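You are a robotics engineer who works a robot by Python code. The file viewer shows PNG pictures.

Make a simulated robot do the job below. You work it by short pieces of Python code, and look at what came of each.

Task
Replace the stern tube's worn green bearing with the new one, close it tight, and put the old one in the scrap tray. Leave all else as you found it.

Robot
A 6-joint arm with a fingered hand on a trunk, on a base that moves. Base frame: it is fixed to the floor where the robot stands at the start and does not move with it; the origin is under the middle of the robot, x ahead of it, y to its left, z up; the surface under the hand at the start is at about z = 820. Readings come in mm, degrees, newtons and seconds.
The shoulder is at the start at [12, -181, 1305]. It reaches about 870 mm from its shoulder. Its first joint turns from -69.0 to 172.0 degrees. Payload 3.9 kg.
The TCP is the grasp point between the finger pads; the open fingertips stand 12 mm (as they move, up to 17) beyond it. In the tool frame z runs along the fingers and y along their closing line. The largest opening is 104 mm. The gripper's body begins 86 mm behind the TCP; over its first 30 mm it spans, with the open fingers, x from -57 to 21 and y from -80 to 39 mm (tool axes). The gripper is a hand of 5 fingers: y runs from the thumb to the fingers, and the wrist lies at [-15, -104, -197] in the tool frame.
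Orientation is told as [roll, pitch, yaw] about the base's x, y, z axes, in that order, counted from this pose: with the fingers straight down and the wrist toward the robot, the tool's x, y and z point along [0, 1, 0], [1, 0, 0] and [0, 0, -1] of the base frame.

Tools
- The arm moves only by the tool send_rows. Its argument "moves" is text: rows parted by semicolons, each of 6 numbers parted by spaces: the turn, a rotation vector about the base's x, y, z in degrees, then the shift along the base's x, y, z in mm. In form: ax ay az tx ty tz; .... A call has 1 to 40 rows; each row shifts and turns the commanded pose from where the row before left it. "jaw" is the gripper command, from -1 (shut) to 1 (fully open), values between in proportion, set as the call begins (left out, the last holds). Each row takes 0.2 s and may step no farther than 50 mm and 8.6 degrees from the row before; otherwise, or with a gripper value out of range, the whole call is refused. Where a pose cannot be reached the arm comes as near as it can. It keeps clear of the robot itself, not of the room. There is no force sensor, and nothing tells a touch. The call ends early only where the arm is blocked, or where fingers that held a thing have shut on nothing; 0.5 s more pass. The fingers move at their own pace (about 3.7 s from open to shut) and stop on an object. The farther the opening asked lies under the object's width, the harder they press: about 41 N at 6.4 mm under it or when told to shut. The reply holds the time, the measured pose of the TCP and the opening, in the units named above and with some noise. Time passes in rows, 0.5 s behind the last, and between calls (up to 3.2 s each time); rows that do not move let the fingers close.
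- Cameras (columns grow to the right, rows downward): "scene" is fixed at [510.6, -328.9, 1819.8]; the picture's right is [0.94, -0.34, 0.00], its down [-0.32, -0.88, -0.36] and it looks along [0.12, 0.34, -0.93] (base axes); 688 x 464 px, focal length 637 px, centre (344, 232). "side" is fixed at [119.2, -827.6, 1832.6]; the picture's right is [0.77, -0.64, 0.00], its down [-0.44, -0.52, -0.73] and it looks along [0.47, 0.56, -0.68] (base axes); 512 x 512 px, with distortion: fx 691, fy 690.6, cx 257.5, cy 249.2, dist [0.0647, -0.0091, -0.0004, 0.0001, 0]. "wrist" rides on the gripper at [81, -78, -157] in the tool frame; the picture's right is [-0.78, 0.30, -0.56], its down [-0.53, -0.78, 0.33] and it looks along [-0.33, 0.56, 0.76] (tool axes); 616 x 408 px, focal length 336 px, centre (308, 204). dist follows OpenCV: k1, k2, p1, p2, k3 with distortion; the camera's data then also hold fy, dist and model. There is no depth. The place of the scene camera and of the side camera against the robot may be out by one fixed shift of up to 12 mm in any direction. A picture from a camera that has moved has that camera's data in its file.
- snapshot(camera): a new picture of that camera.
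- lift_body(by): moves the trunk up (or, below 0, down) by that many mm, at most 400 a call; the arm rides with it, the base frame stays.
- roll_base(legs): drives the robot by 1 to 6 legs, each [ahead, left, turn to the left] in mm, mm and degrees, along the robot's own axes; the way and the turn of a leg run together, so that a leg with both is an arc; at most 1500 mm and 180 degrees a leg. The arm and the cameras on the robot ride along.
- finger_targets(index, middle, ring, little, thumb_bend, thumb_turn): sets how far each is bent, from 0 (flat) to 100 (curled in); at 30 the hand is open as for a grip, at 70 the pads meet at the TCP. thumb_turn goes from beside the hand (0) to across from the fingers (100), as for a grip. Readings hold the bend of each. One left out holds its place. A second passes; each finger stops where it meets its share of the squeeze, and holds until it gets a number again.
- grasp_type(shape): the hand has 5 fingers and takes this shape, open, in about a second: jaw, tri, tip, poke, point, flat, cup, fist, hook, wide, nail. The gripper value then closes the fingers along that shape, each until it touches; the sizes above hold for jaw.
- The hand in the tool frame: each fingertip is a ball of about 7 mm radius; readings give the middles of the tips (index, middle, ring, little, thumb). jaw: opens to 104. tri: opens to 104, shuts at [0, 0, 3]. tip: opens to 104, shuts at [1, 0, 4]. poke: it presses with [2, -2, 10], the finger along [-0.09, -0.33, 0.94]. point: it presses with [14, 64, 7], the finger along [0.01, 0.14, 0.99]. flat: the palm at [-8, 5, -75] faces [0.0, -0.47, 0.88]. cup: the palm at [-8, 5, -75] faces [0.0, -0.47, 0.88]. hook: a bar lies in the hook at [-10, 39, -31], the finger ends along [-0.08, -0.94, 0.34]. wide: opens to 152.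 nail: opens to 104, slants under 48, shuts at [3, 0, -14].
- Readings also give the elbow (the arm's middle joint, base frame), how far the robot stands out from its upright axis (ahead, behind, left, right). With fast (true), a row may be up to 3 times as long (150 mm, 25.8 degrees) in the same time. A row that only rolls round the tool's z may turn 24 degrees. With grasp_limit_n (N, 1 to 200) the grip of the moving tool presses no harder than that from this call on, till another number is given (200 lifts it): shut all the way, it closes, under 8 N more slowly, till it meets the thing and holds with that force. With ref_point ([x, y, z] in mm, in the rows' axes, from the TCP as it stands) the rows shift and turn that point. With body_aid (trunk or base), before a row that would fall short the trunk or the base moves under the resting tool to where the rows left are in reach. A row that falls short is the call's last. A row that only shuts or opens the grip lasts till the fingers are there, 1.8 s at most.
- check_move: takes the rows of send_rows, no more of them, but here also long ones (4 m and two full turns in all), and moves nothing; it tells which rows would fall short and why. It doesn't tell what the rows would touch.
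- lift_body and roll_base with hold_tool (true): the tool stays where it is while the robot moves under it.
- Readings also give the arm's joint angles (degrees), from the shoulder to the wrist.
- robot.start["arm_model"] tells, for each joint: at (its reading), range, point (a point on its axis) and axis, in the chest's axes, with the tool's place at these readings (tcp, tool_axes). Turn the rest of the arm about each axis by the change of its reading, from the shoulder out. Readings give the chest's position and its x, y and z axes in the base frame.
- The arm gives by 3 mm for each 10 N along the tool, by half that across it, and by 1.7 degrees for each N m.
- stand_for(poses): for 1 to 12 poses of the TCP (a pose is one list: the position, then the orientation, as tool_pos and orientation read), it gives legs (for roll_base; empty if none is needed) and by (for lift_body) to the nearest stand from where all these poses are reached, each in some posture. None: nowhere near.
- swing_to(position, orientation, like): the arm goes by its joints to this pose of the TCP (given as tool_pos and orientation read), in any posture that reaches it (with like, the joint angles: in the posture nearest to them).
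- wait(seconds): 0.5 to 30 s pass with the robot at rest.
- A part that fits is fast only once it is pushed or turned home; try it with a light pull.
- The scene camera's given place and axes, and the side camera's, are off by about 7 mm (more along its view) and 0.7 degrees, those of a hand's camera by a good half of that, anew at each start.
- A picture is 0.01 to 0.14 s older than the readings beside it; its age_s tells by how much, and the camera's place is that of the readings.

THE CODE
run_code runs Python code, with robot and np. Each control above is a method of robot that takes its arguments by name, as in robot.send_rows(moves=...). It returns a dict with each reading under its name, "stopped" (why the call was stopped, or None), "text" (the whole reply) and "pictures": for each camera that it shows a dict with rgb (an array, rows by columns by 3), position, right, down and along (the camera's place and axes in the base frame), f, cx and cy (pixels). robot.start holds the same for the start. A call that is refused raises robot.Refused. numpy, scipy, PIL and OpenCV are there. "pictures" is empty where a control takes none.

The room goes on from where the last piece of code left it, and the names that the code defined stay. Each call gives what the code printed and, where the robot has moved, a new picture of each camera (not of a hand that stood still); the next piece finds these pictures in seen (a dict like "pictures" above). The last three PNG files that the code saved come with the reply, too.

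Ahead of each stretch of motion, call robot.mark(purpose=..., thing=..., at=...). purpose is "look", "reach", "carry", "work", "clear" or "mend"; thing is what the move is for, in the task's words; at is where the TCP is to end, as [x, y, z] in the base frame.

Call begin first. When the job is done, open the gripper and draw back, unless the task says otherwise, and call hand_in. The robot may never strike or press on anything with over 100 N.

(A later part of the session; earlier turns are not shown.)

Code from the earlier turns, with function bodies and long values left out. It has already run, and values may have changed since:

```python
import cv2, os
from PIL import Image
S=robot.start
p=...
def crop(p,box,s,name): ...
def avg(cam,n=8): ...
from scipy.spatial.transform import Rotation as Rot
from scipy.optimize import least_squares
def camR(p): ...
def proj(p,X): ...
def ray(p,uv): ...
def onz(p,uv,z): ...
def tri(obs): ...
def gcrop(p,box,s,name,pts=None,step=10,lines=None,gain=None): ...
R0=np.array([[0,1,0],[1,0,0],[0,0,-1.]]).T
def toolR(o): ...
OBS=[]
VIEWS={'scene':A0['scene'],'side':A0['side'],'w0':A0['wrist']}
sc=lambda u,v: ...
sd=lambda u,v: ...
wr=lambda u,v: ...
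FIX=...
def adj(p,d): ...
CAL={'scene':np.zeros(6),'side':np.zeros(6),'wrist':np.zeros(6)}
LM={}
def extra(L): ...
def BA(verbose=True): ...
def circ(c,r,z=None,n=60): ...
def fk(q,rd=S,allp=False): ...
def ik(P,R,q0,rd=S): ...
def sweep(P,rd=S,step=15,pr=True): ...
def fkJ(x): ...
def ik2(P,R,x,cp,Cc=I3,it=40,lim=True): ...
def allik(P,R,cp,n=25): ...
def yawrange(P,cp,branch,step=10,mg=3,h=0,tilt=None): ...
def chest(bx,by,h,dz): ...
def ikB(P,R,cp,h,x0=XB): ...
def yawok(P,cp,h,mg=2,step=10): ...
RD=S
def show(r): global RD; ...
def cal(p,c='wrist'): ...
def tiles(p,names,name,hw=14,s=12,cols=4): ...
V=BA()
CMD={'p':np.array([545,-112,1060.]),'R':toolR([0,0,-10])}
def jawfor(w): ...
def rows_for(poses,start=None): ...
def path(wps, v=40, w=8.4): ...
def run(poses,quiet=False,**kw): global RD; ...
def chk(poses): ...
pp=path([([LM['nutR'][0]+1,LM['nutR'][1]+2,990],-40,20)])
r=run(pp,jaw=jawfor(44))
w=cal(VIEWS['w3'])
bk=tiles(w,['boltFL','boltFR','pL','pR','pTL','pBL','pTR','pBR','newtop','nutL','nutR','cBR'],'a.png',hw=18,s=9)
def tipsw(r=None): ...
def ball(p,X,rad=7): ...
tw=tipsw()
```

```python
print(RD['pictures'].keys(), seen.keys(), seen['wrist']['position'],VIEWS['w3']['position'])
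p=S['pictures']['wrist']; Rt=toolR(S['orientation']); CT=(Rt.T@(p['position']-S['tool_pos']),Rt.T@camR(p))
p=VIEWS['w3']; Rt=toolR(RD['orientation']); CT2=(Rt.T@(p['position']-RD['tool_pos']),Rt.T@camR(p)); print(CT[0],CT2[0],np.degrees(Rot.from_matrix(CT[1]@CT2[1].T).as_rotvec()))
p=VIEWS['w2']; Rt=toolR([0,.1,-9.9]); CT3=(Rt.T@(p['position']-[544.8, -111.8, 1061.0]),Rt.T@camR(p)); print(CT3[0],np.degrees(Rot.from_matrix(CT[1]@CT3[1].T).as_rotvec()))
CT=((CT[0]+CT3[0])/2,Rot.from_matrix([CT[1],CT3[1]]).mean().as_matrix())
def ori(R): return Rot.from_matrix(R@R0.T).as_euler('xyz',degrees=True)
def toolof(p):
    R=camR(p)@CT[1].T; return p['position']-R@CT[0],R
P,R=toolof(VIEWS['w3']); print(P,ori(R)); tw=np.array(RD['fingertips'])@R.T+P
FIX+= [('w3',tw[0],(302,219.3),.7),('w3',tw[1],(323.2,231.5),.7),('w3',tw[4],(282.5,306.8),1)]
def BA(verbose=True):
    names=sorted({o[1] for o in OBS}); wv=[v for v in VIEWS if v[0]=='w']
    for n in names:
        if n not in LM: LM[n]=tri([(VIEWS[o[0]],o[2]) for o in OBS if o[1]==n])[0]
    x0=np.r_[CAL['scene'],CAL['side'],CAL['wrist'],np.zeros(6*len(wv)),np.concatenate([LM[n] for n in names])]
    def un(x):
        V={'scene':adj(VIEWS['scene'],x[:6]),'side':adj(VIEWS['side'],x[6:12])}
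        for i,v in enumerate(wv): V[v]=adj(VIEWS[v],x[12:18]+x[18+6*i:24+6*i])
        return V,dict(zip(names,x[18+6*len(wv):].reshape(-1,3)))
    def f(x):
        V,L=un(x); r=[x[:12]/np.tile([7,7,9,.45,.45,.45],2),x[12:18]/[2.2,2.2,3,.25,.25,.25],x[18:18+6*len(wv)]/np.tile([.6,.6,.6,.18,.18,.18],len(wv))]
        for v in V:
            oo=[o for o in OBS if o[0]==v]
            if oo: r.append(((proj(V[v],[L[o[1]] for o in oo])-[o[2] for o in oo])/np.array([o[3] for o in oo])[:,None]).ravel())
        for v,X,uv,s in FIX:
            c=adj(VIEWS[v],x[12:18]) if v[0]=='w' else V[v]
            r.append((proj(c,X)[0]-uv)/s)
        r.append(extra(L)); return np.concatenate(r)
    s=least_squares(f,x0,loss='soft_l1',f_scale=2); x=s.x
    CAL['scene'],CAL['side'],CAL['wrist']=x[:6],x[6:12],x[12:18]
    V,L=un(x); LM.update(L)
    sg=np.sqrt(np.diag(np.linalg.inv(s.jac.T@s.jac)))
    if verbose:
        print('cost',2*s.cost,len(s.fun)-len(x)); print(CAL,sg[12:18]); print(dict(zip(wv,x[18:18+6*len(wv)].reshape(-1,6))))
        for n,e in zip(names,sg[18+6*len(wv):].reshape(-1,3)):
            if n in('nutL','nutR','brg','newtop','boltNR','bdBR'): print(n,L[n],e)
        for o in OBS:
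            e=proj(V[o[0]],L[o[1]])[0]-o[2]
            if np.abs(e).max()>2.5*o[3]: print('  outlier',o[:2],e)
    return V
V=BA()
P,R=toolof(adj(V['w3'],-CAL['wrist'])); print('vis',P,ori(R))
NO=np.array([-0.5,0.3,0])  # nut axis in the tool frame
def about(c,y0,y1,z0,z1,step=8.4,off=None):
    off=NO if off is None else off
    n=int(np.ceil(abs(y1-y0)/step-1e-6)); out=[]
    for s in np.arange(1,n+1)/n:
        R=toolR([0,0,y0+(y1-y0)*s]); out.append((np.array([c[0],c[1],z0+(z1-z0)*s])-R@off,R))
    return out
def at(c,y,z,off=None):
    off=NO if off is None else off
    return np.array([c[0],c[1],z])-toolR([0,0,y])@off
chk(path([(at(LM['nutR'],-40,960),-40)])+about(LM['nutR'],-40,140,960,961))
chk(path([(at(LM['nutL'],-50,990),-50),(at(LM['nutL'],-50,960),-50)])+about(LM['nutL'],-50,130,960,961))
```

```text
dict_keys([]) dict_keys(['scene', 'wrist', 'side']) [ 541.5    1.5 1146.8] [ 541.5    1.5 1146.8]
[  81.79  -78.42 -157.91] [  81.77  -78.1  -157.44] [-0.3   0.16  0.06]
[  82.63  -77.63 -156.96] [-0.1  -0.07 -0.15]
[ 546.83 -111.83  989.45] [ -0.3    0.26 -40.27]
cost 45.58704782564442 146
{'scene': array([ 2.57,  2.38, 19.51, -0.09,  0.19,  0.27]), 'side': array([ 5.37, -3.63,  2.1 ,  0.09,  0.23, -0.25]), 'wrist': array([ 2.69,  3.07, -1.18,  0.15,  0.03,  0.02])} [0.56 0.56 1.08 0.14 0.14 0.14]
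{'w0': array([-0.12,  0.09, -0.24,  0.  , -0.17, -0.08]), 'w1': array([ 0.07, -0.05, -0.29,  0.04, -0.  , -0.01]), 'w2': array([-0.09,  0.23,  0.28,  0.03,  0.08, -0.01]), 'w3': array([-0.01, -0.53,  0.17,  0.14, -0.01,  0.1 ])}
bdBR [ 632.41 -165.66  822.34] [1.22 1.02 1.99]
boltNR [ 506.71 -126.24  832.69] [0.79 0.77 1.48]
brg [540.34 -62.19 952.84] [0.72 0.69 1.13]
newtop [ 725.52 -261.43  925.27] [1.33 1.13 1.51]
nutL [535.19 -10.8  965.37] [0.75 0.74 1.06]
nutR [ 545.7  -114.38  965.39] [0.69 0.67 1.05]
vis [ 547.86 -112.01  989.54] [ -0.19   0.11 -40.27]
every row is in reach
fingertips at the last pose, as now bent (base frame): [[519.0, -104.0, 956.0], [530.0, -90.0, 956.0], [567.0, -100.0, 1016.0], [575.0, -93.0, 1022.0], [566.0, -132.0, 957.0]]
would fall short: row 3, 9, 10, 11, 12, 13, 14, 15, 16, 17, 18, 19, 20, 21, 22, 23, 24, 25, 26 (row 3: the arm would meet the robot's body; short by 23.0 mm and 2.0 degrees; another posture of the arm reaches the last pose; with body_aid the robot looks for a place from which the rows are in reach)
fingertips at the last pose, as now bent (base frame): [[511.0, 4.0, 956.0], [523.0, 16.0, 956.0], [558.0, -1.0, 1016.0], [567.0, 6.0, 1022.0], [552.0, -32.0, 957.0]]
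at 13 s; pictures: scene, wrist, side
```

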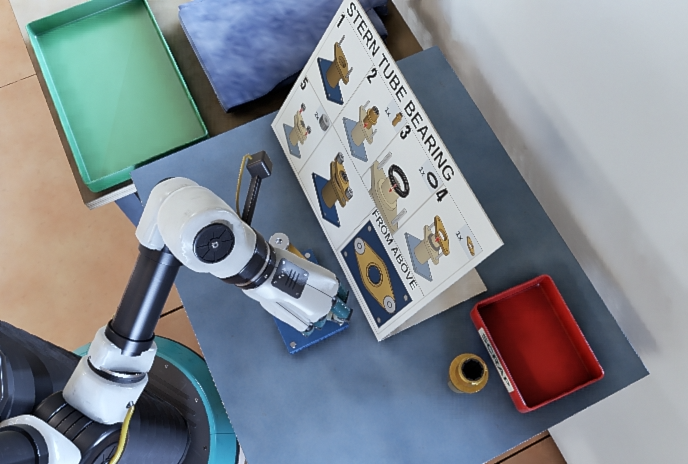

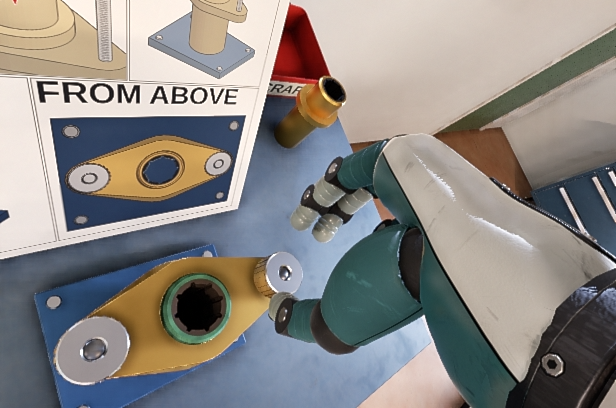

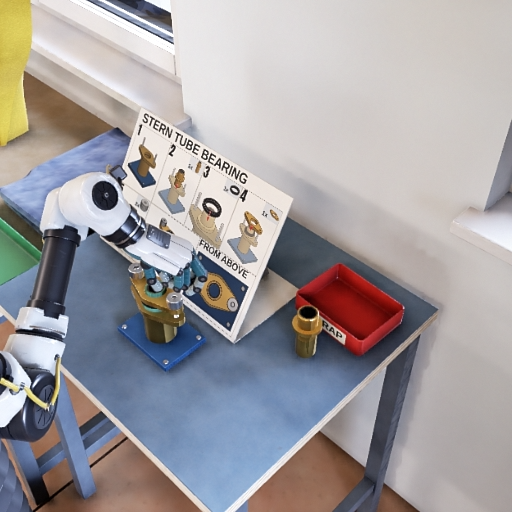

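```python
cR=np.array([545.9,-114.3]); cL=np.array([535.4,-10.7])
r=run(path([(at(cR,-40,972),-40,12),(at(cR,-40,961.5),-40,6)]))
def hold(n=1): return [(CMD['p'].copy(),CMD['R'])]*n
r=run(hold(2),jaw=jawfor(16),grasp_limit_n=35)
def pnp(p,names=None,verbose=False): pass
def look(box,s,name,mod=[],n=3,tips=True,gain=None):
    p=avg('wrist',n); w=cal(p); P,R=toolof(p); L=[proj(w,m) for m in mod]
    if tips: L+=[ball(w,t) for t in (np.array(RD['fingertips'])@R.T+P)[[0,1,4]]]
    im=gcrop(w,box,s,name,lines=L,gain=gain); w['im']=im; w['P'],w['R']=P,R
    return w
nutm=lambda c,z:[circ(c,13.5,z-1),circ(c,13.5,z-17)]
W0=look((240,200,350,320),9,'a.png',nutm(cR,965.2))
```

```text
t 14.5 pos [544.7, -111.4, 962.8] ori [-0.1, 0.0, -40.3] w 43.3 stop None q [5.9, 3.2, 0.0, 109.5, -34.6, -105.2, 67.6]
   err [-1.29  2.32  1.3 ] [-0.08  0.06 -0.3 ] tips [[9.8, 29.0, 4.3], [-9.2, 28.5, 3.7], [-24.6, -7.1, -55.1], [-36.4, -7.6, -62.0], [0.1, -29.3, 3.2]] bend [53.0, 53.0, 95.0, 96.0, 54.0, 100.0]
t 15.8 pos [545.7, -111.3, 960.5] ori [0.0, 0.1, -40.0] w 18.4 stop None q [5.8, 3.3, 0.0, 109.5, -34.4, -105.0, 67.6]
   err [-0.29  2.42 -1.  ] [0.06 0.08 0.  ] tips [[7.6, 17.6, 2.6], [-11.7, 17.5, 3.1], [-24.7, -6.8, -62.2], [-36.2, -6.8, -66.7], [0.4, -15.0, 1.6]] bend [63.0, 63.0, 99.0, 100.0, 63.0, 100.0]
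at 16 s; pictures: scene, wrist, side, a.png
```

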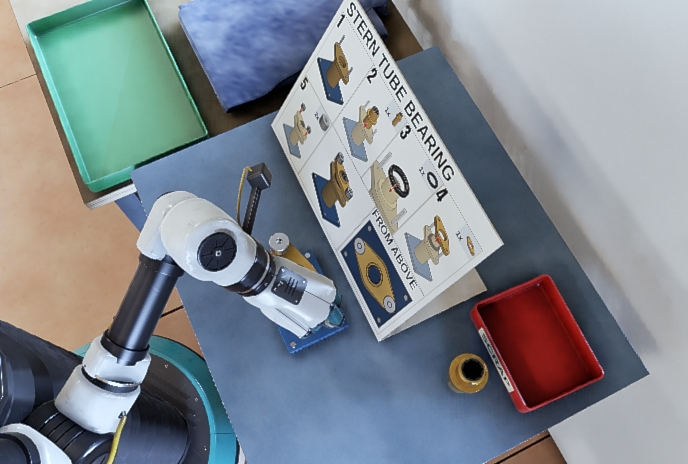

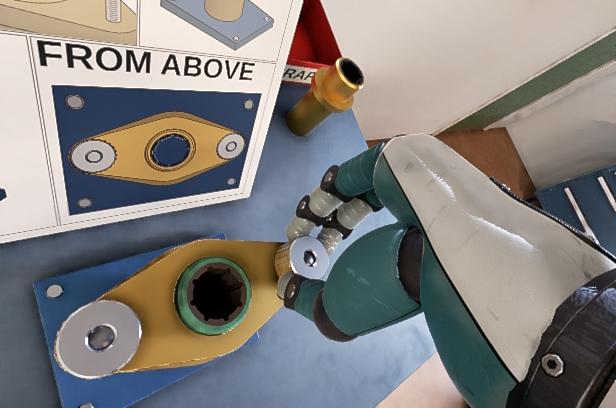

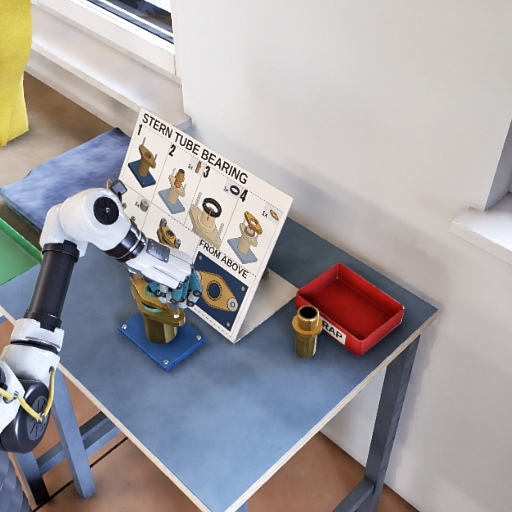

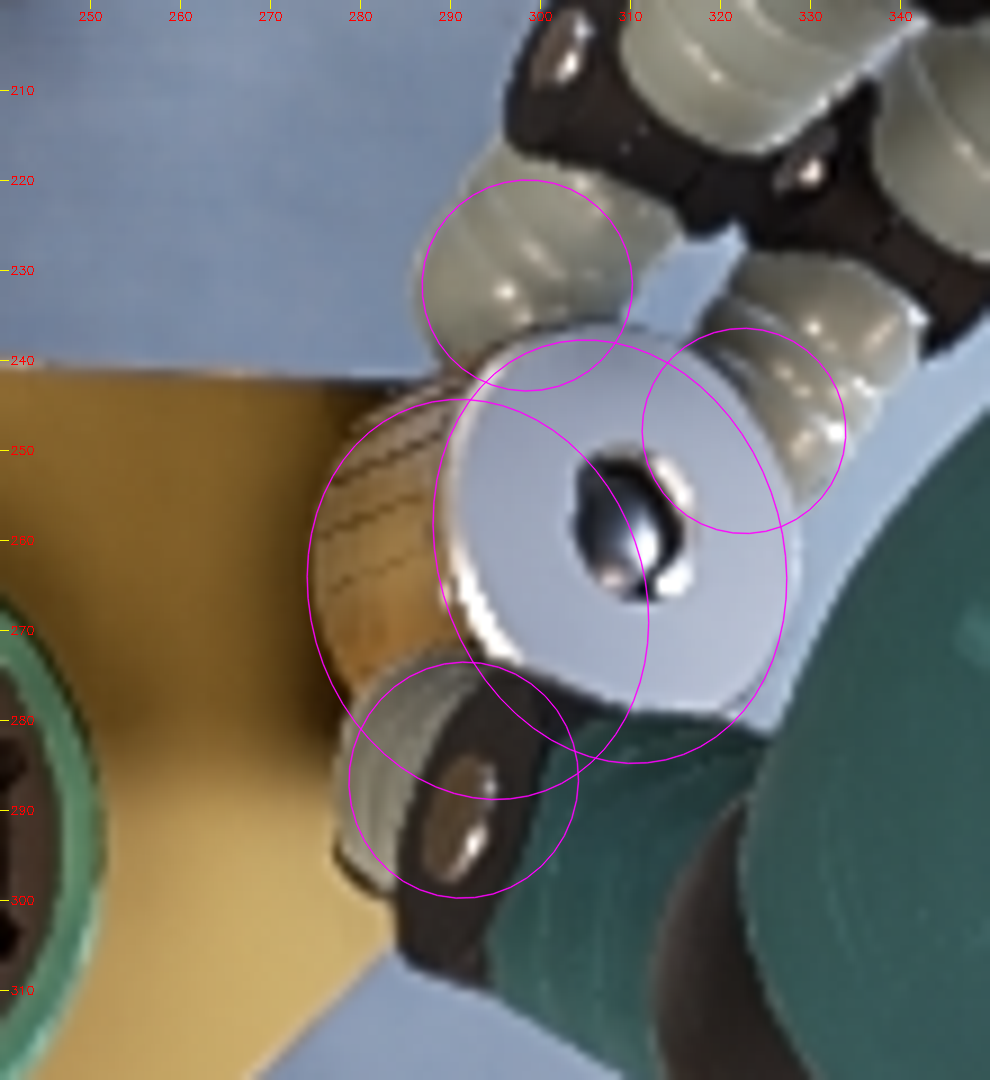

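```python
r=robot.check_move(moves='0 0 0 0 0 0'); print({k:v for k,v in r.items() if k!='pictures'})
import re,json
def cmdpos(n=5):
    E=[]
    for d in (np.arange(n)+.5)/n-.5:
        t=robot.check_move(moves=f'0 0 0 {d} {d} {d}')['text']; T=np.array(json.loads(re.search(r'\(base frame\): (\[\[.*\]\])',t).group(1)))
        E.append((T-d-np.array(RD['fingertips'])@CMD['R'].T)[[0,1,4]].mean(0))
    return np.mean(E,0)
print(cmdpos(),CMD['p'],RD['tool_pos'],W0['P'])
```

```text
{'stopped': None, 'text': 'every row is in reach\nfingertips at the last pose, as now bent (base frame): [[564.0, -118.0, 959.0], [552.0, -134.0, 959.0], [524.0, -128.0, 1024.0], [517.0, -137.0, 1029.0], [534.0, -104.0, 960.0]]', 'every row is in reach': '', 'fingertips at the last pose, as now bent (base frame)': [[564.0, -118.0, 959.0], [552.0, -134.0, 959.0], [524.0, -128.0, 1024.0], [517.0, -137.0, 1029.0], [534.0, -104.0, 960.0]]}
[ 545.66 -113.68  961.37] [ 545.99 -113.72  961.5 ] [545.7, -111.3, 960.5] [ 545.98 -111.37  961.7 ]
at 16 s; pictures: scene, wrist, side
```

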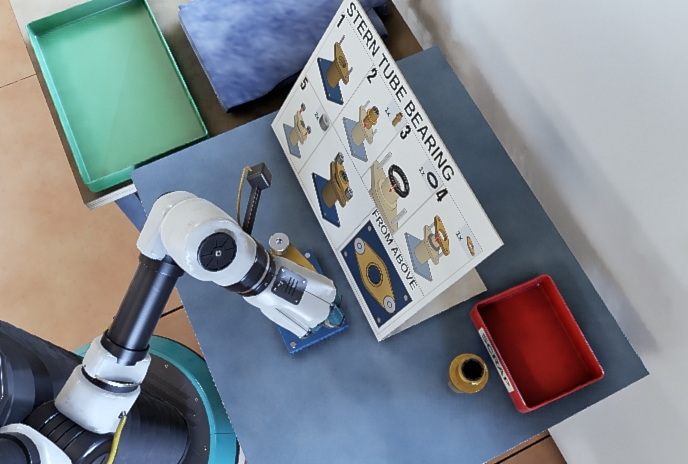

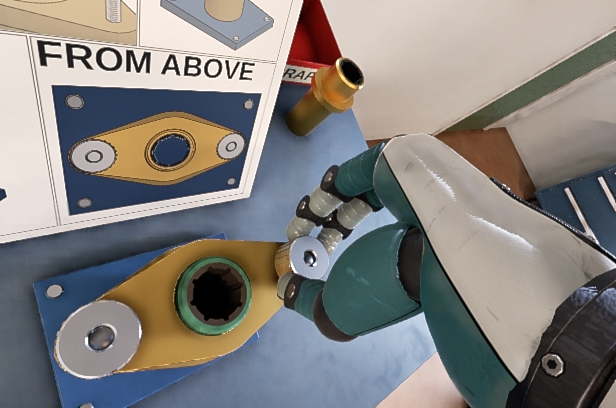

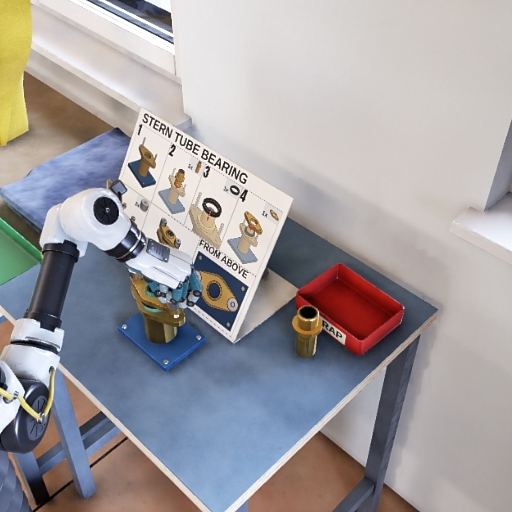

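```python
NO=np.array([-1,1.0,0])
robot.mark(purpose='work',thing='right gland nut (unscrew)',at=[546,-114,963])
r=run(about(cR,-40,140,961.5,962.5))
W1=look((240,200,350,320),9,'a.png',nutm(cR,965.2))
```

```text
t 20.9 pos [546.0, -114.8, 961.2] ori [0.0, -0.5, 140.0] w 16.4 stop None q [13.9, 42.7, 0.0, 96.9, 83.3, -107.8, -82.3]
   err [-0.02  0.91 -1.3 ] [0.32 0.38 0.  ] tips [[7.2, 16.0, 3.6], [-8.6, 16.1, 3.6], [-24.8, -5.0, -64.5], [-36.6, -6.0, -69.6], [10.1, -15.3, 2.4]] bend [63.0, 63.0, 100.0, 100.0, 64.0, 97.0]
at 21 s; pictures: scene, wrist, side, a.png
```

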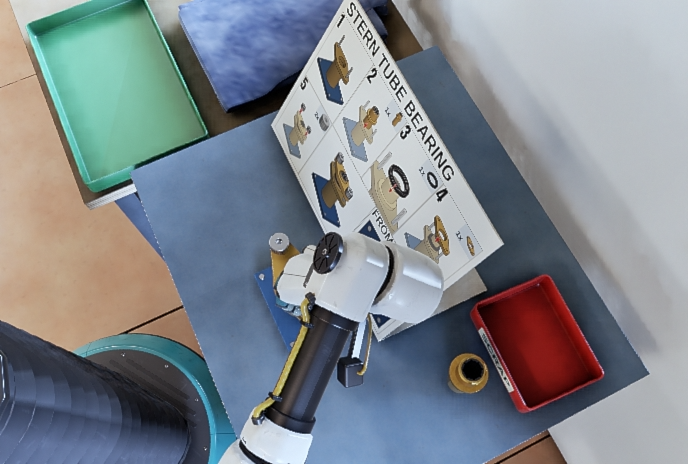

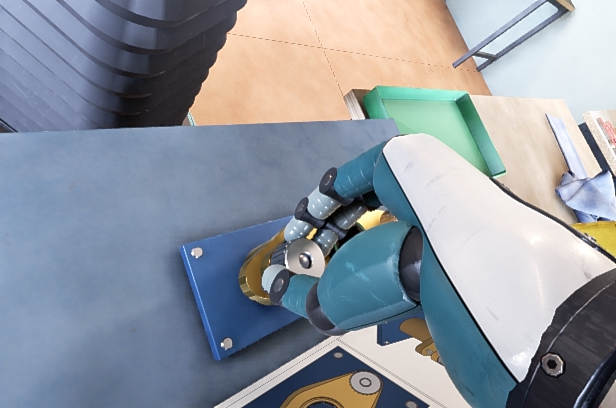

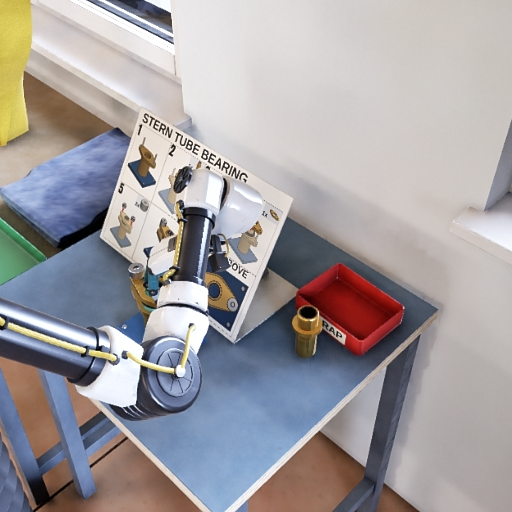

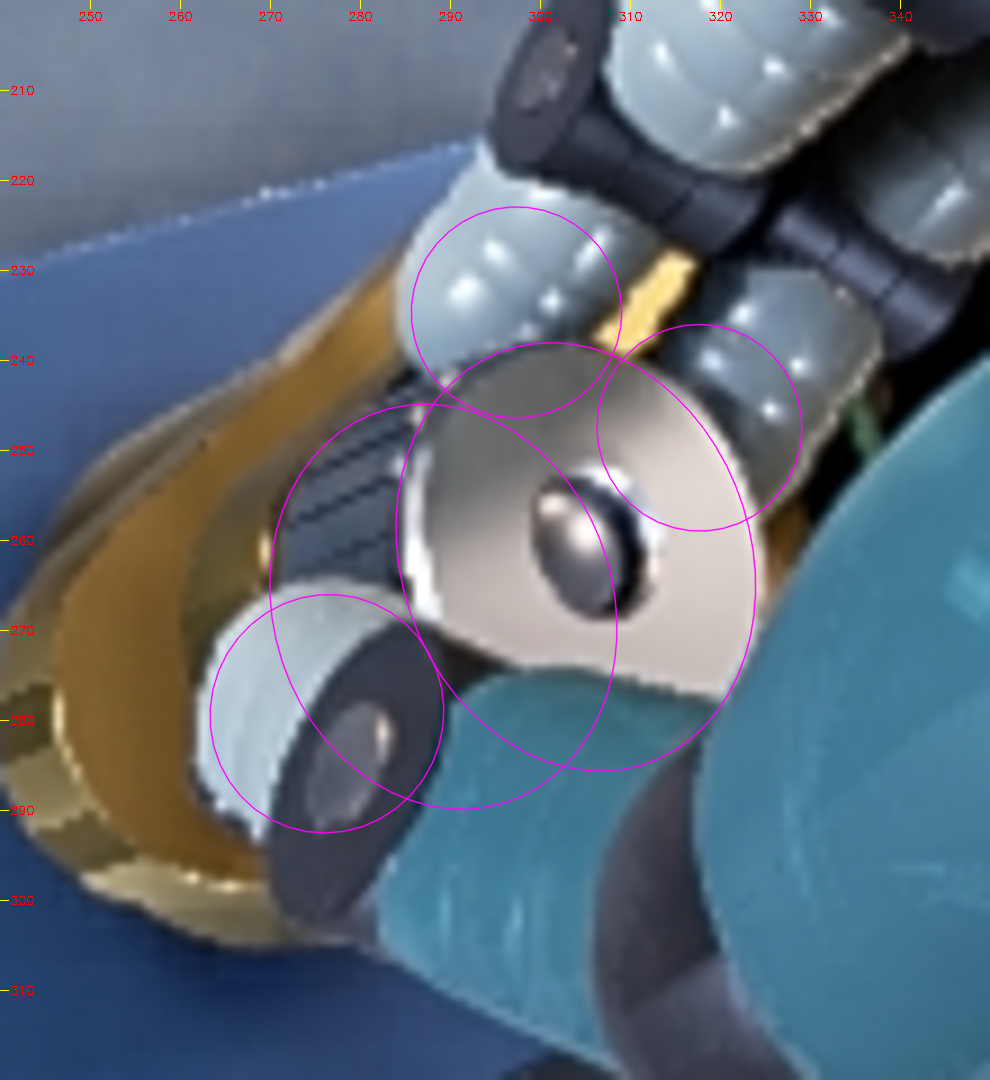

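```python
r=run(hold(1),jaw=jawfor(38))
W1o=look((240,200,350,320),9,'b.png',nutm(cR,965.2))
r=run(about(cR,140,-40,962.5,962))
W2=look((240,200,350,320),9,'a.png',nutm(cR,965.2))
```

```text
t 22.4 pos [546.1, -114.5, 961.4] ori [-0.1, -0.4, 140.1] w 36.0 stop None q [14.0, 42.6, 0.0, 96.8, 83.2, -108.1, -82.4]
   err [ 0.08  1.21 -1.1 ] [0.33 0.24 0.1 ] tips [[8.7, 26.3, 5.2], [-9.2, 25.8, 3.9], [-23.4, -7.3, -56.9], [-35.7, -8.5, -62.8], [0.8, -26.9, 3.3]] bend [55.0, 55.0, 96.0, 97.0, 56.0, 100.0]
t 27.3 pos [546.4, -112.2, 961.0] ori [-0.2, 0.1, -40.1] w 36.0 stop None q [5.9, 3.5, 0.0, 109.5, -34.2, -105.2, 67.7]
   err [ 0.62  0.69 -1.  ] [-0.09  0.21 -0.1 ] tips [[8.7, 26.3, 5.2], [-9.2, 25.8, 3.9], [-25.0, -6.8, -55.8], [-36.5, -7.4, -61.5], [0.8, -26.9, 3.3]] bend [55.0, 55.0, 95.0, 96.0, 56.0, 100.0]
at 27 s; pictures: scene, wrist, side, b.png, a.png
```

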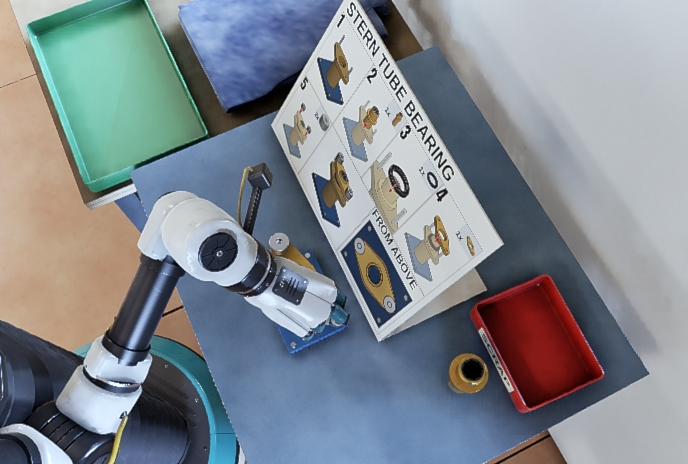

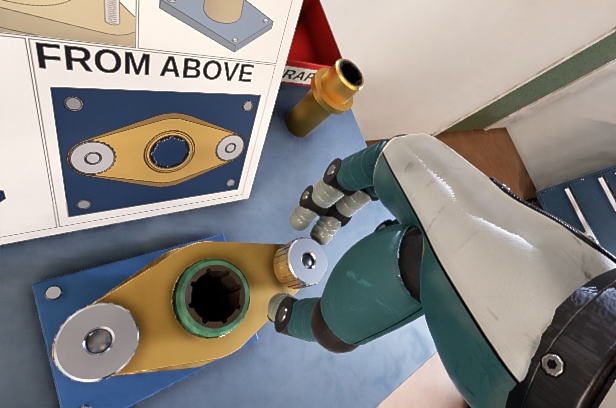

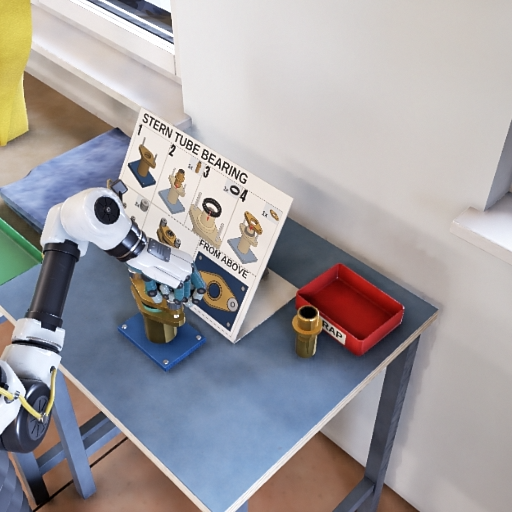

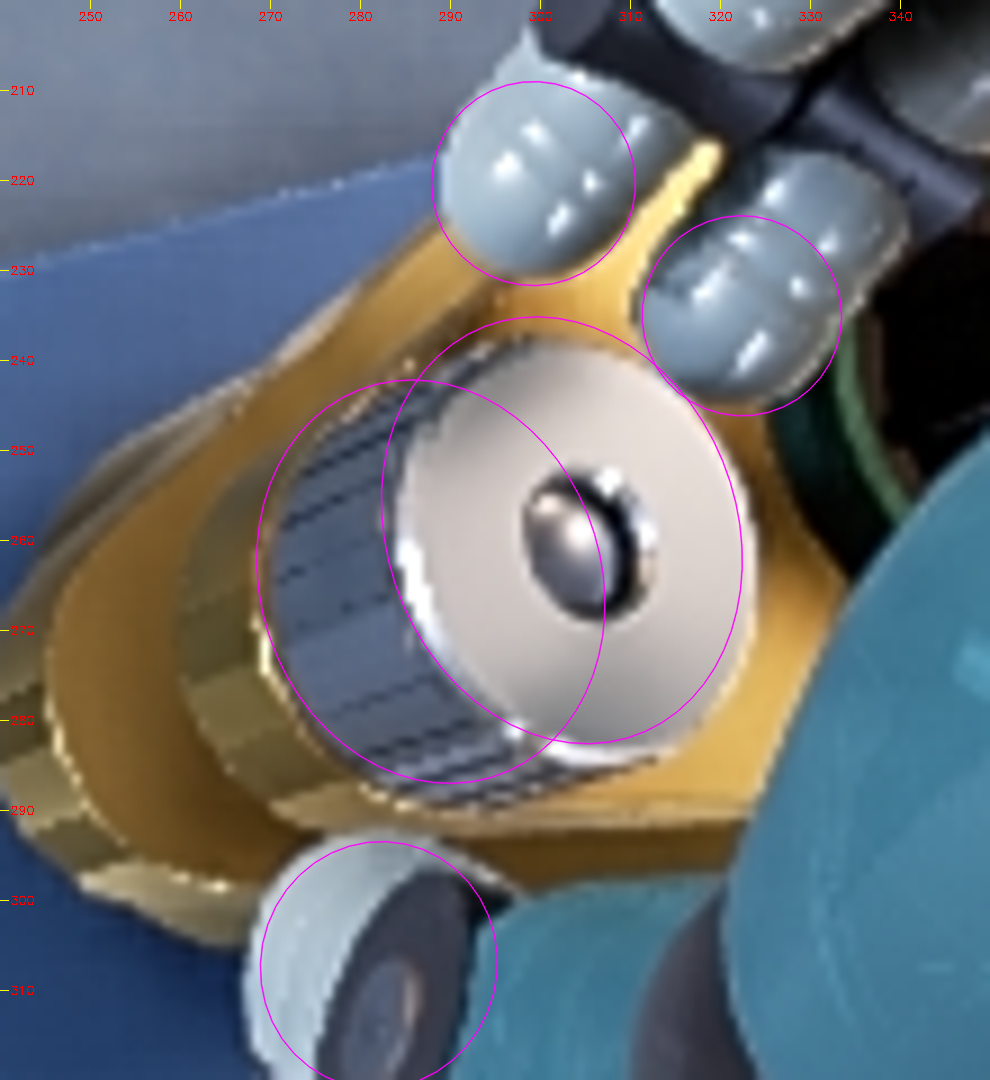

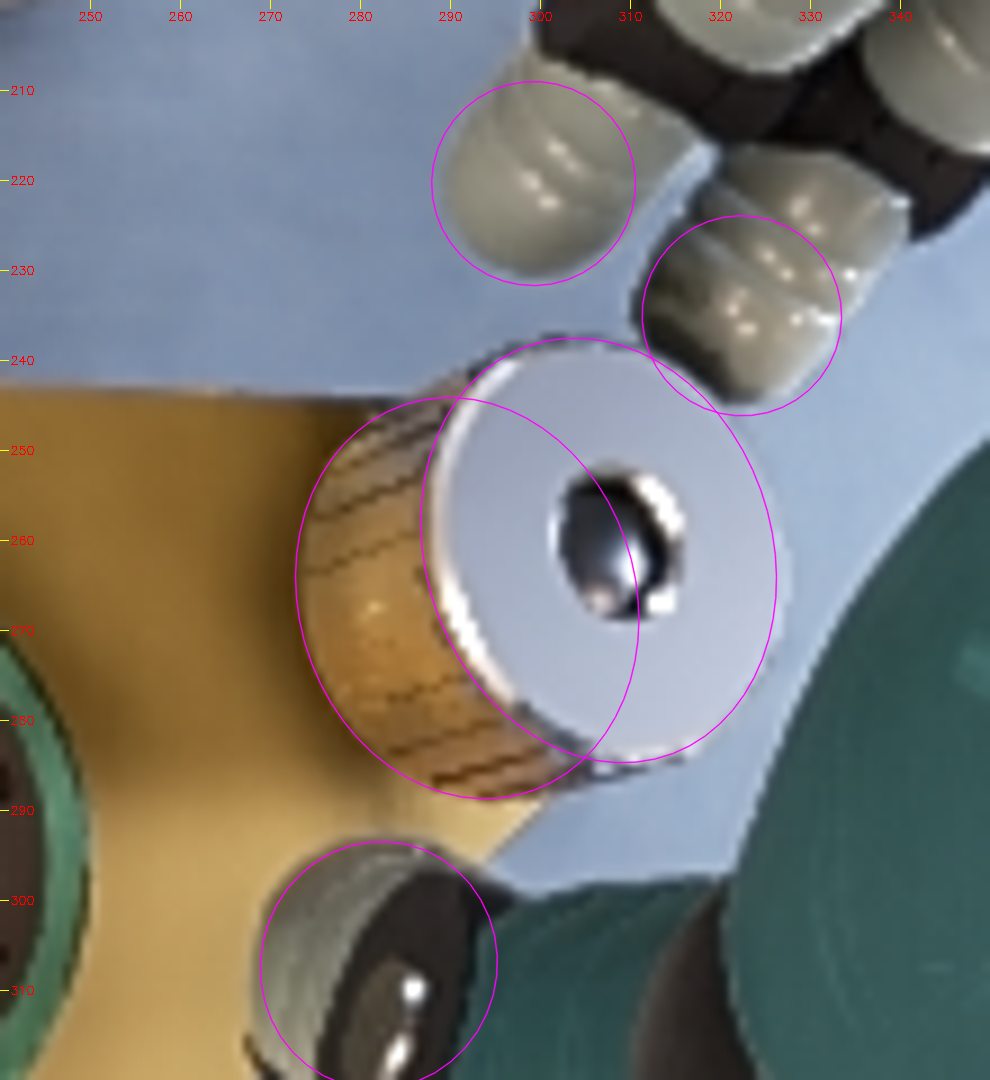

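```python
def gray(p): return cv2.GaussianBlur(cv2.cvtColor(p['rgb'],cv2.COLOR_RGB2GRAY).astype(np.float32),(0,0),0.8)
def shift(a,b,box,init=(0,0),mask=None):
    A=gray(a)[box[1]:box[3],box[0]:box[2]]; B=gray(b)
    M=np.array([[1,0,box[0]+init[0]],[0,1,box[1]+init[1]]],np.float32)
    cc,M=cv2.findTransformECC(A,B,M,cv2.MOTION_TRANSLATION,(3,100,1e-5),None,1)
    return np.array([M[0,2]-box[0],M[1,2]-box[1]]),round(cc,3)
for n,b in dict(brg=(170,252,256,340),nutL=(50,295,148,385),nutR_hole=(298,246,322,272),nutR_rim=(284,248,298,270),board=(50,80,250,215),edge=(240,232,275,250)).items(): print(n,shift(W0,W2,b))
print(proj(W2,[[*cR,965],[*cR,966]]))
Image.fromarray(np.hstack([gcrop(W0,(268,230,335,295),12,None),gcrop(W2,(267,232,334,297),12,None)])).save('a.png')
```

```text
brg (array([-1.67,  2.78], dtype=float32), 0.989)
nutL (array([-2.47,  3.09], dtype=float32), 0.964)
nutR_hole (array([-1.36,  2.37], dtype=float32), 0.982)
nutR_rim (array([-1.29,  2.47], dtype=float32), 0.971)
board (array([-0.99,  1.57], dtype=float32), 0.996)
edge (array([-1.39,  2.05], dtype=float32), 0.99)
[[308.01 260.33]
 [309.   259.97]]
at 27 s; pictures: a.png
```

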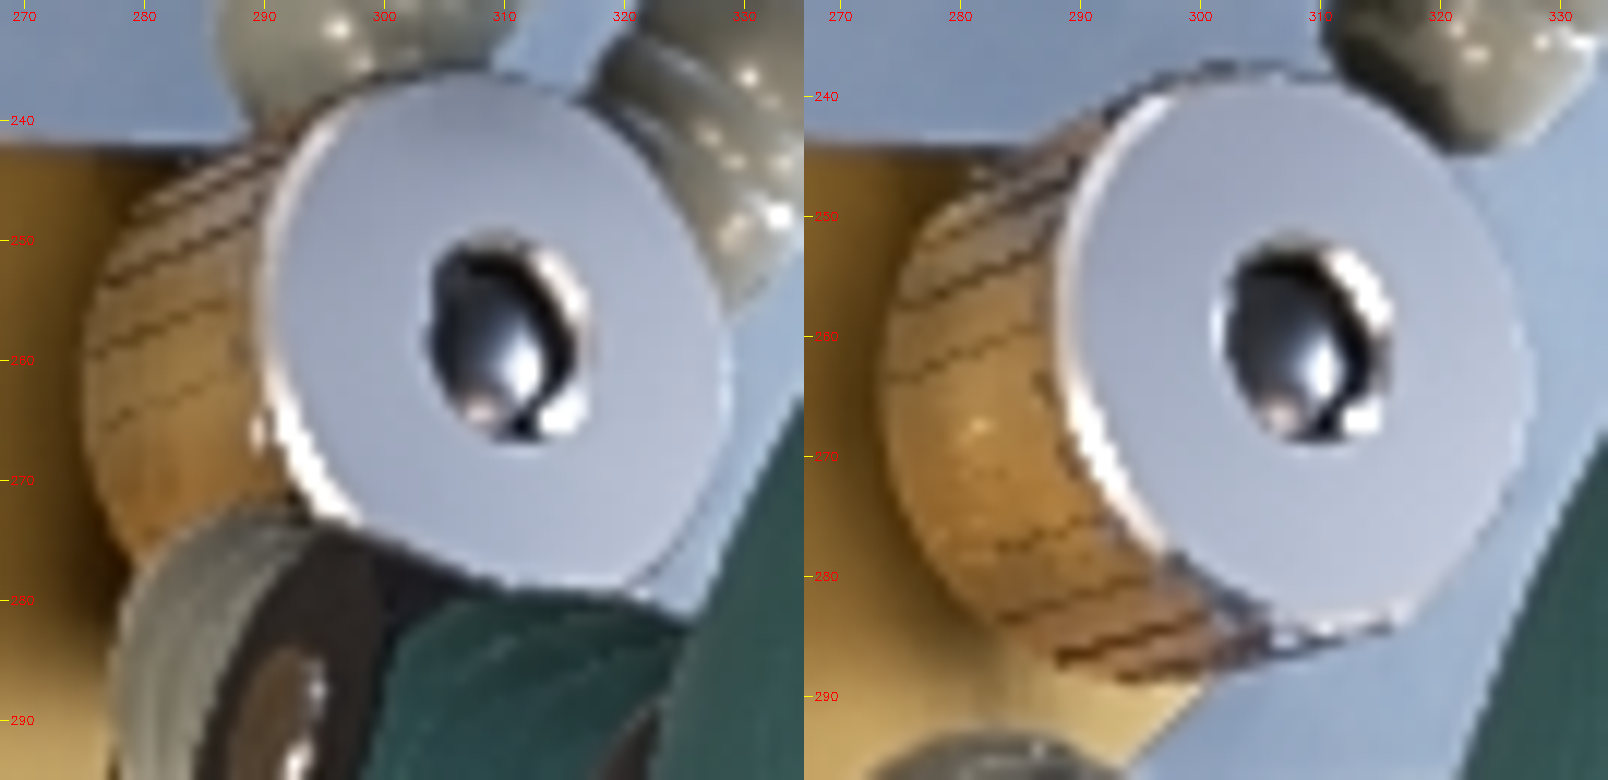

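```python
for n,b in dict(trunk=(20,20,230,125),tray=(340,80,480,135),leg=(450,0,580,75),plate=(175,235,240,365),board=(290,365,400,405),cloth=(550,120,612,230),nut=(295,248,316,272)).items(): print(n,shift(W1,W1o,b))
def unwrap(p,c,ztop,r=13.3,h=18,a0=0,a1=360):
    aa,zz=np.meshgrid(np.radians(np.arange(a0,a1,0.25)),ztop+1-np.arange(0,h+2,0.15))
    X=np.stack([c[0]+r*np.cos(aa),c[1]+r*np.sin(aa),zz],-1)
    m=proj(p,X.reshape(-1,3)).reshape(*aa.shape,2).astype(np.float32)-0.5
    im=cv2.remap(p['rgb'],m[...,0],m[...,1],cv2.INTER_CUBIC)
    for a in range(a0,a1,15): cv2.line(im,((a-a0)*4,0),((a-a0)*4,10),(255,0,0),1); cv2.putText(im,str(a),((a-a0)*4+2,12),0,0.35,(255,0,0),1)
    return im
U=[]
for p,uv,y in [(V['w3'],(150+946/7,190+580/7),-40),(W0,(268+508/12,230+334/12),-40),(W1,(240+590/9,200+540/9),140),(W1o,(240+585/9,200+541/9),140),(W2,(267+(1303-804)/12,232+338/12),-40)]:
    c=onz(p,uv,965.3); print(c); U.append(unwrap(p,c,965.3,a0=y+40,a1=y+230))
Image.fromarray(np.vstack(U)).resize((1520,1340)).save('a.png')
```

```text
trunk (array([1.53, 0.35], dtype=float32), 0.999)
tray (array([0.58, 1.44], dtype=float32), 0.993)
leg (array([0.96, 2.54], dtype=float32), 0.994)
plate (array([-0.54,  0.13], dtype=float32), 0.992)
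board (array([-0.96,  1.01], dtype=float32), 0.999)
cloth (array([0.71, 1.96], dtype=float32), 0.966)
nut (array([-0.34,  0.25], dtype=float32), 0.806)
[ 545.66 -114.53  965.3 ]
[ 547.19 -115.31  965.3 ]
[ 545.38 -114.29  965.3 ]
[ 547.17 -114.19  965.3 ]
[ 545.9 -114.5  965.3]
at 27 s; pictures: a.png
```

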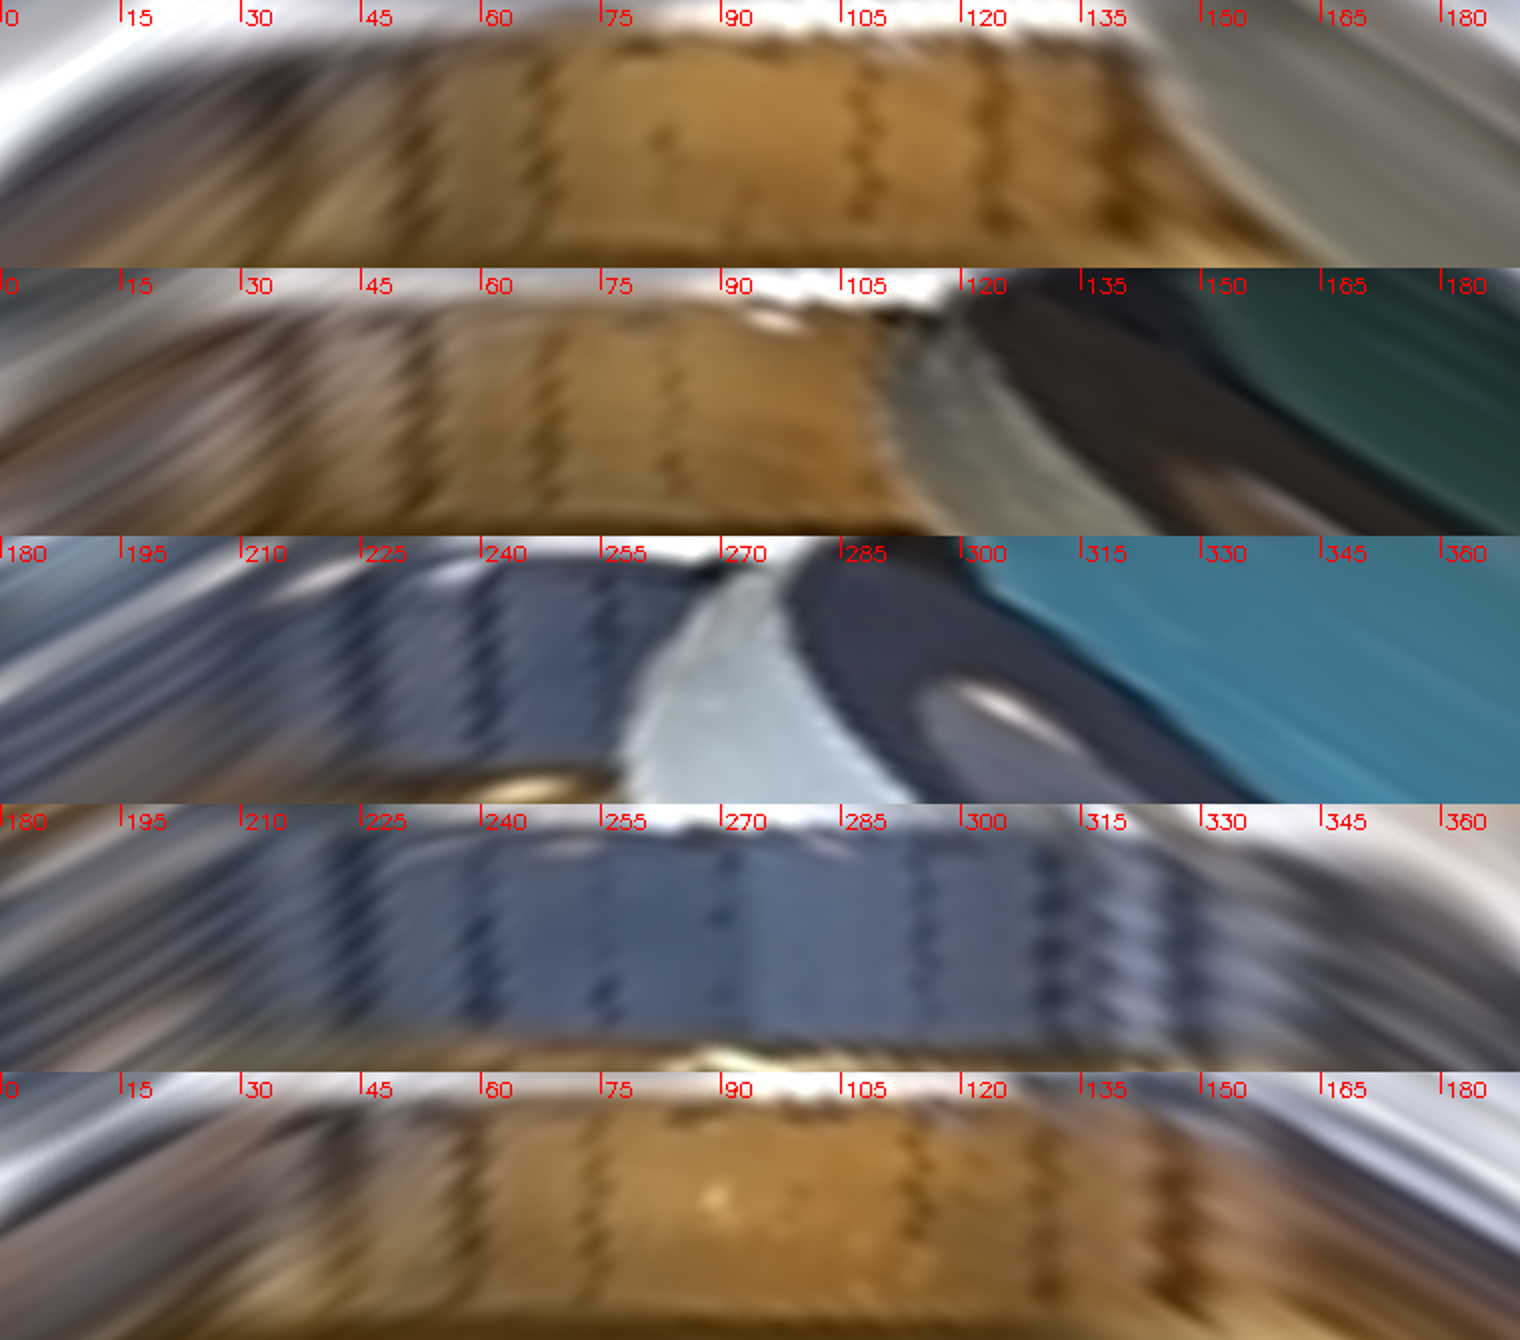

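```python
def plane():
    Q=np.array([LM[k] for k in['pL','pR','pTL','pTR','pBL','pBR','cTR','cBR']]); c=Q.mean(0); n=np.linalg.svd(Q-c)[2][2]; return c,n
def onboard(p,uv):
    c,n=plane(); o,d=ray(p,uv); return o+d*((c-o)@n)/(d@n)
def relpose(a,b,pat,hw=10,init=(0,0)):
    X=[];U=[]
    for uv,kind in pat:
        P=onboard(a,uv) if kind=='b' else onz(a,uv,kind)
        try: s,cc=shift(a,b,(uv[0]-hw,uv[1]-hw,uv[0]+hw,uv[1]+hw),proj(b,P)[0]-uv)
        except cv2.error: continue
        if cc>0.9: X.append(P);U.append(np.array(uv)+s)
    f=lambda d:(proj(adj(b,d),X)-U).ravel()
    s=least_squares(f,np.zeros(6),loss='soft_l1',f_scale=.15); print('n',len(X),'rms',np.sqrt(np.mean(s.fun**2)).round(3)); return adj(b,s.x)
PAT=[((75,102),'b'),((93,157),'b'),((84,203),'b'),((231,146),'b'),((231,182),'b'),((246,107),'b'),((50,55),'b'),((110,60),'b'),((190,68),'b'),((245,72),'b'),((150,145),'b'),((192,152),'b'),((55,291),832.5),((100,338),965),((200,275),952.5),((236,280),952.5),((228,318),952.5),((193,305),952.5),((349,71),925),((296,128),822)]
w2=relpose(W0,W2,PAT)
for b in [(298,246,322,272),(284,248,298,270),(316,252,331,272)]:
    uv=((b[0]+b[2])/2,(b[1]+b[3])/2); print(shift(W0,W2,b,(-1,2)),proj(w2,onz(W0,uv,965))[0]-uv)
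print(shift(W0,W2,(240,232,275,250),(-1,2)),proj(w2,onz(W0,(257,241),948))[0]-(257,241))
```

```text
n 18 rms 0.119
(array([-1.35,  2.39], dtype=float32), 0.982) [-1.35  2.27]
(array([-1.28,  2.48], dtype=float32), 0.971) [-1.4   2.34]
(array([-0.72,  2.79], dtype=float32), 0.846) [-1.32  2.23]
(array([-1.4 ,  2.04], dtype=float32), 0.99) [-1.3   2.16]
at 27 s; pictures: none, as the robot has not moved
```

```python
def nutcentre(p,guess,ztop):
    # fit the top face's hole/rim by matching the rectified picture with its own 180-degree turn
    g=cv2.cvtColor(p['rgb'],cv2.COLOR_RGB2GRAY).astype(np.float32)
    from scipy.ndimage import map_coordinates as mc
    t=np.linspace(0,2*np.pi,48,endpoint=False); best=None
    for dx in np.arange(-3,3.01,.2):
        for dy in np.arange(-3,3.01,.2):
            v=[]
            for rad in (4.3,5.6):
                m=proj(p,np.c_[guess[0]+dx+rad*np.cos(t),guess[1]+dy+rad*np.sin(t),np.full(48,ztop)])-.5; v.append(mc(g,[m[:,1],m[:,0]],order=1))
            s=np.sqrt(np.abs(v[0]-v[1])).mean()-np.sqrt(np.abs(v[1]-np.roll(v[1],2))).mean()
            if best is None or s>best[0]: best=(s,dx,dy)
    return np.array([guess[0]+best[1],guess[1]+best[2]])
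U=[];LOG=[]
def rec(c0,ztop,a0):
    w=look((240,200,350,320),9,None,n=2); c=nutcentre(w,c0,ztop); LOG.append(w); U.append(unwrap(w,c,ztop,a0=a0,a1=a0+210)); print('   nut',c,'in tool',w['R'].T@(np.r_[c,ztop]-w['P']))
NO=np.array([1.5,1.0,0])
r=run(path([(at(cR,-40,960.5),-40)]),jaw=-1,grasp_limit_n=200); rec(cR,965.3,15)
y=-40
for dy in (10,10,10,10):
    r=run(about(cR,y,y+dy,960.5,960.5)); y+=dy; rec(cR,965.3,15)
    if r['stopped'] or r['fingertips'][4][0]>13: break
im=np.vstack(U); Image.fromarray(im).resize((im.shape[1]*2,im.shape[0]*2)).save('a.png'); Image.fromarray(LOG[-1]['im']).save('b.png')
```

```text
t 28.0 pos [545.0, -115.6, 960.4] ori [-0.2, 0.1, -40.1] w 16.7 stop None q [5.4, 3.9, 0.0, 109.8, -33.7, -105.1, 67.9]
   err [ 0.83 -0.79 -0.1 ] [-0.09  0.21 -0.1 ] tips [[8.5, 16.0, 5.1], [-9.1, 17.2, 4.9], [-25.0, -6.8, -55.8], [-36.5, -7.4, -61.5], [-0.2, -19.7, 3.5]] bend [61.0, 62.0, 95.0, 96.0, 62.0, 100.0]
   nut [ 545.5 -115.3] in tool [ 1.1   0.02 -6.12]
t 28.9 pos [544.2, -117.0, 959.6] ori [-0.3, -0.2, -30.1] w 14.0 stop None q [2.3, 5.1, 0.0, 113.4, -30.5, -100.5, 60.6]
   err [-0.08 -1.9  -0.9 ] [-0.36 -0.02 -0.1 ] tips [[10.9, 14.5, 4.0], [-8.8, 16.2, 3.9], [-25.0, -7.1, -62.1], [-36.1, -7.0, -67.6], [4.0, -17.0, 2.5]] bend [63.0, 64.0, 100.0, 100.0, 62.0, 99.0]
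   nut [ 545.5 -115.3] in tool [ 1.5   1.25 -5.65]
t 29.8 pos [543.5, -115.8, 958.9] ori [-0.2, 0.0, -20.4] w 13.8 stop None q [-0.6, 7.6, 0.0, 116.9, -24.9, -96.8, 54.3]
   err [-0.95 -0.43 -1.6 ] [-0.19  0.07 -0.4 ] tips [[11.3, 16.5, 4.0], [-8.8, 16.2, 3.9], [-24.8, -3.7, -66.6], [-37.5, -6.1, -70.1], [5.9, -16.4, 2.1]] bend [62.0, 64.0, 100.0, 100.0, 62.0, 98.0]
   nut [ 547.5 -114.9] in tool [ 3.38  1.39 -6.59]
t 30.7 pos [543.7, -111.1, 960.6] ori [0.0, -0.2, -9.7] w 13.0 stop None q [-3.4, 10.9, 0.0, 120.0, -18.1, -92.5, 48.1]
   err [-0.95  4.5   0.1 ] [-0.03 -0.2   0.3 ] tips [[11.6, 10.3, 3.2], [-6.9, 18.3, 4.0], [-24.8, -3.7, -66.6], [-37.5, -6.1, -70.1], [-9.9, -15.4, 0.9]] bend [67.0, 61.0, 100.0, 100.0, 62.0, 100.0]
   nut [ 546.3 -114.5] in tool [-2.6   2.   -6.98]
t 31.5 pos [544.0, -113.4, 959.6] ori [0.2, -0.2, 0.0] w 12.9 stop None q [-6.5, 16.1, 0.0, 122.8, -9.6, -88.7, 43.7]
   err [-0.9  2.4 -0.9] [ 0.2 -0.2  0. ] tips [[10.2, 13.7, 3.8], [-10.2, 16.6, 3.7], [-24.8, -3.7, -66.6], [-37.5, -6.1, -70.1], [-2.8, -15.8, 1.6]] bend [64.0, 63.0, 100.0, 100.0, 62.0, 100.0]
   nut [ 547.1 -113.9] in tool [-0.85  1.89 -6.6 ]
at 32 s; pictures: scene, wrist, side, a.png, b.png
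```

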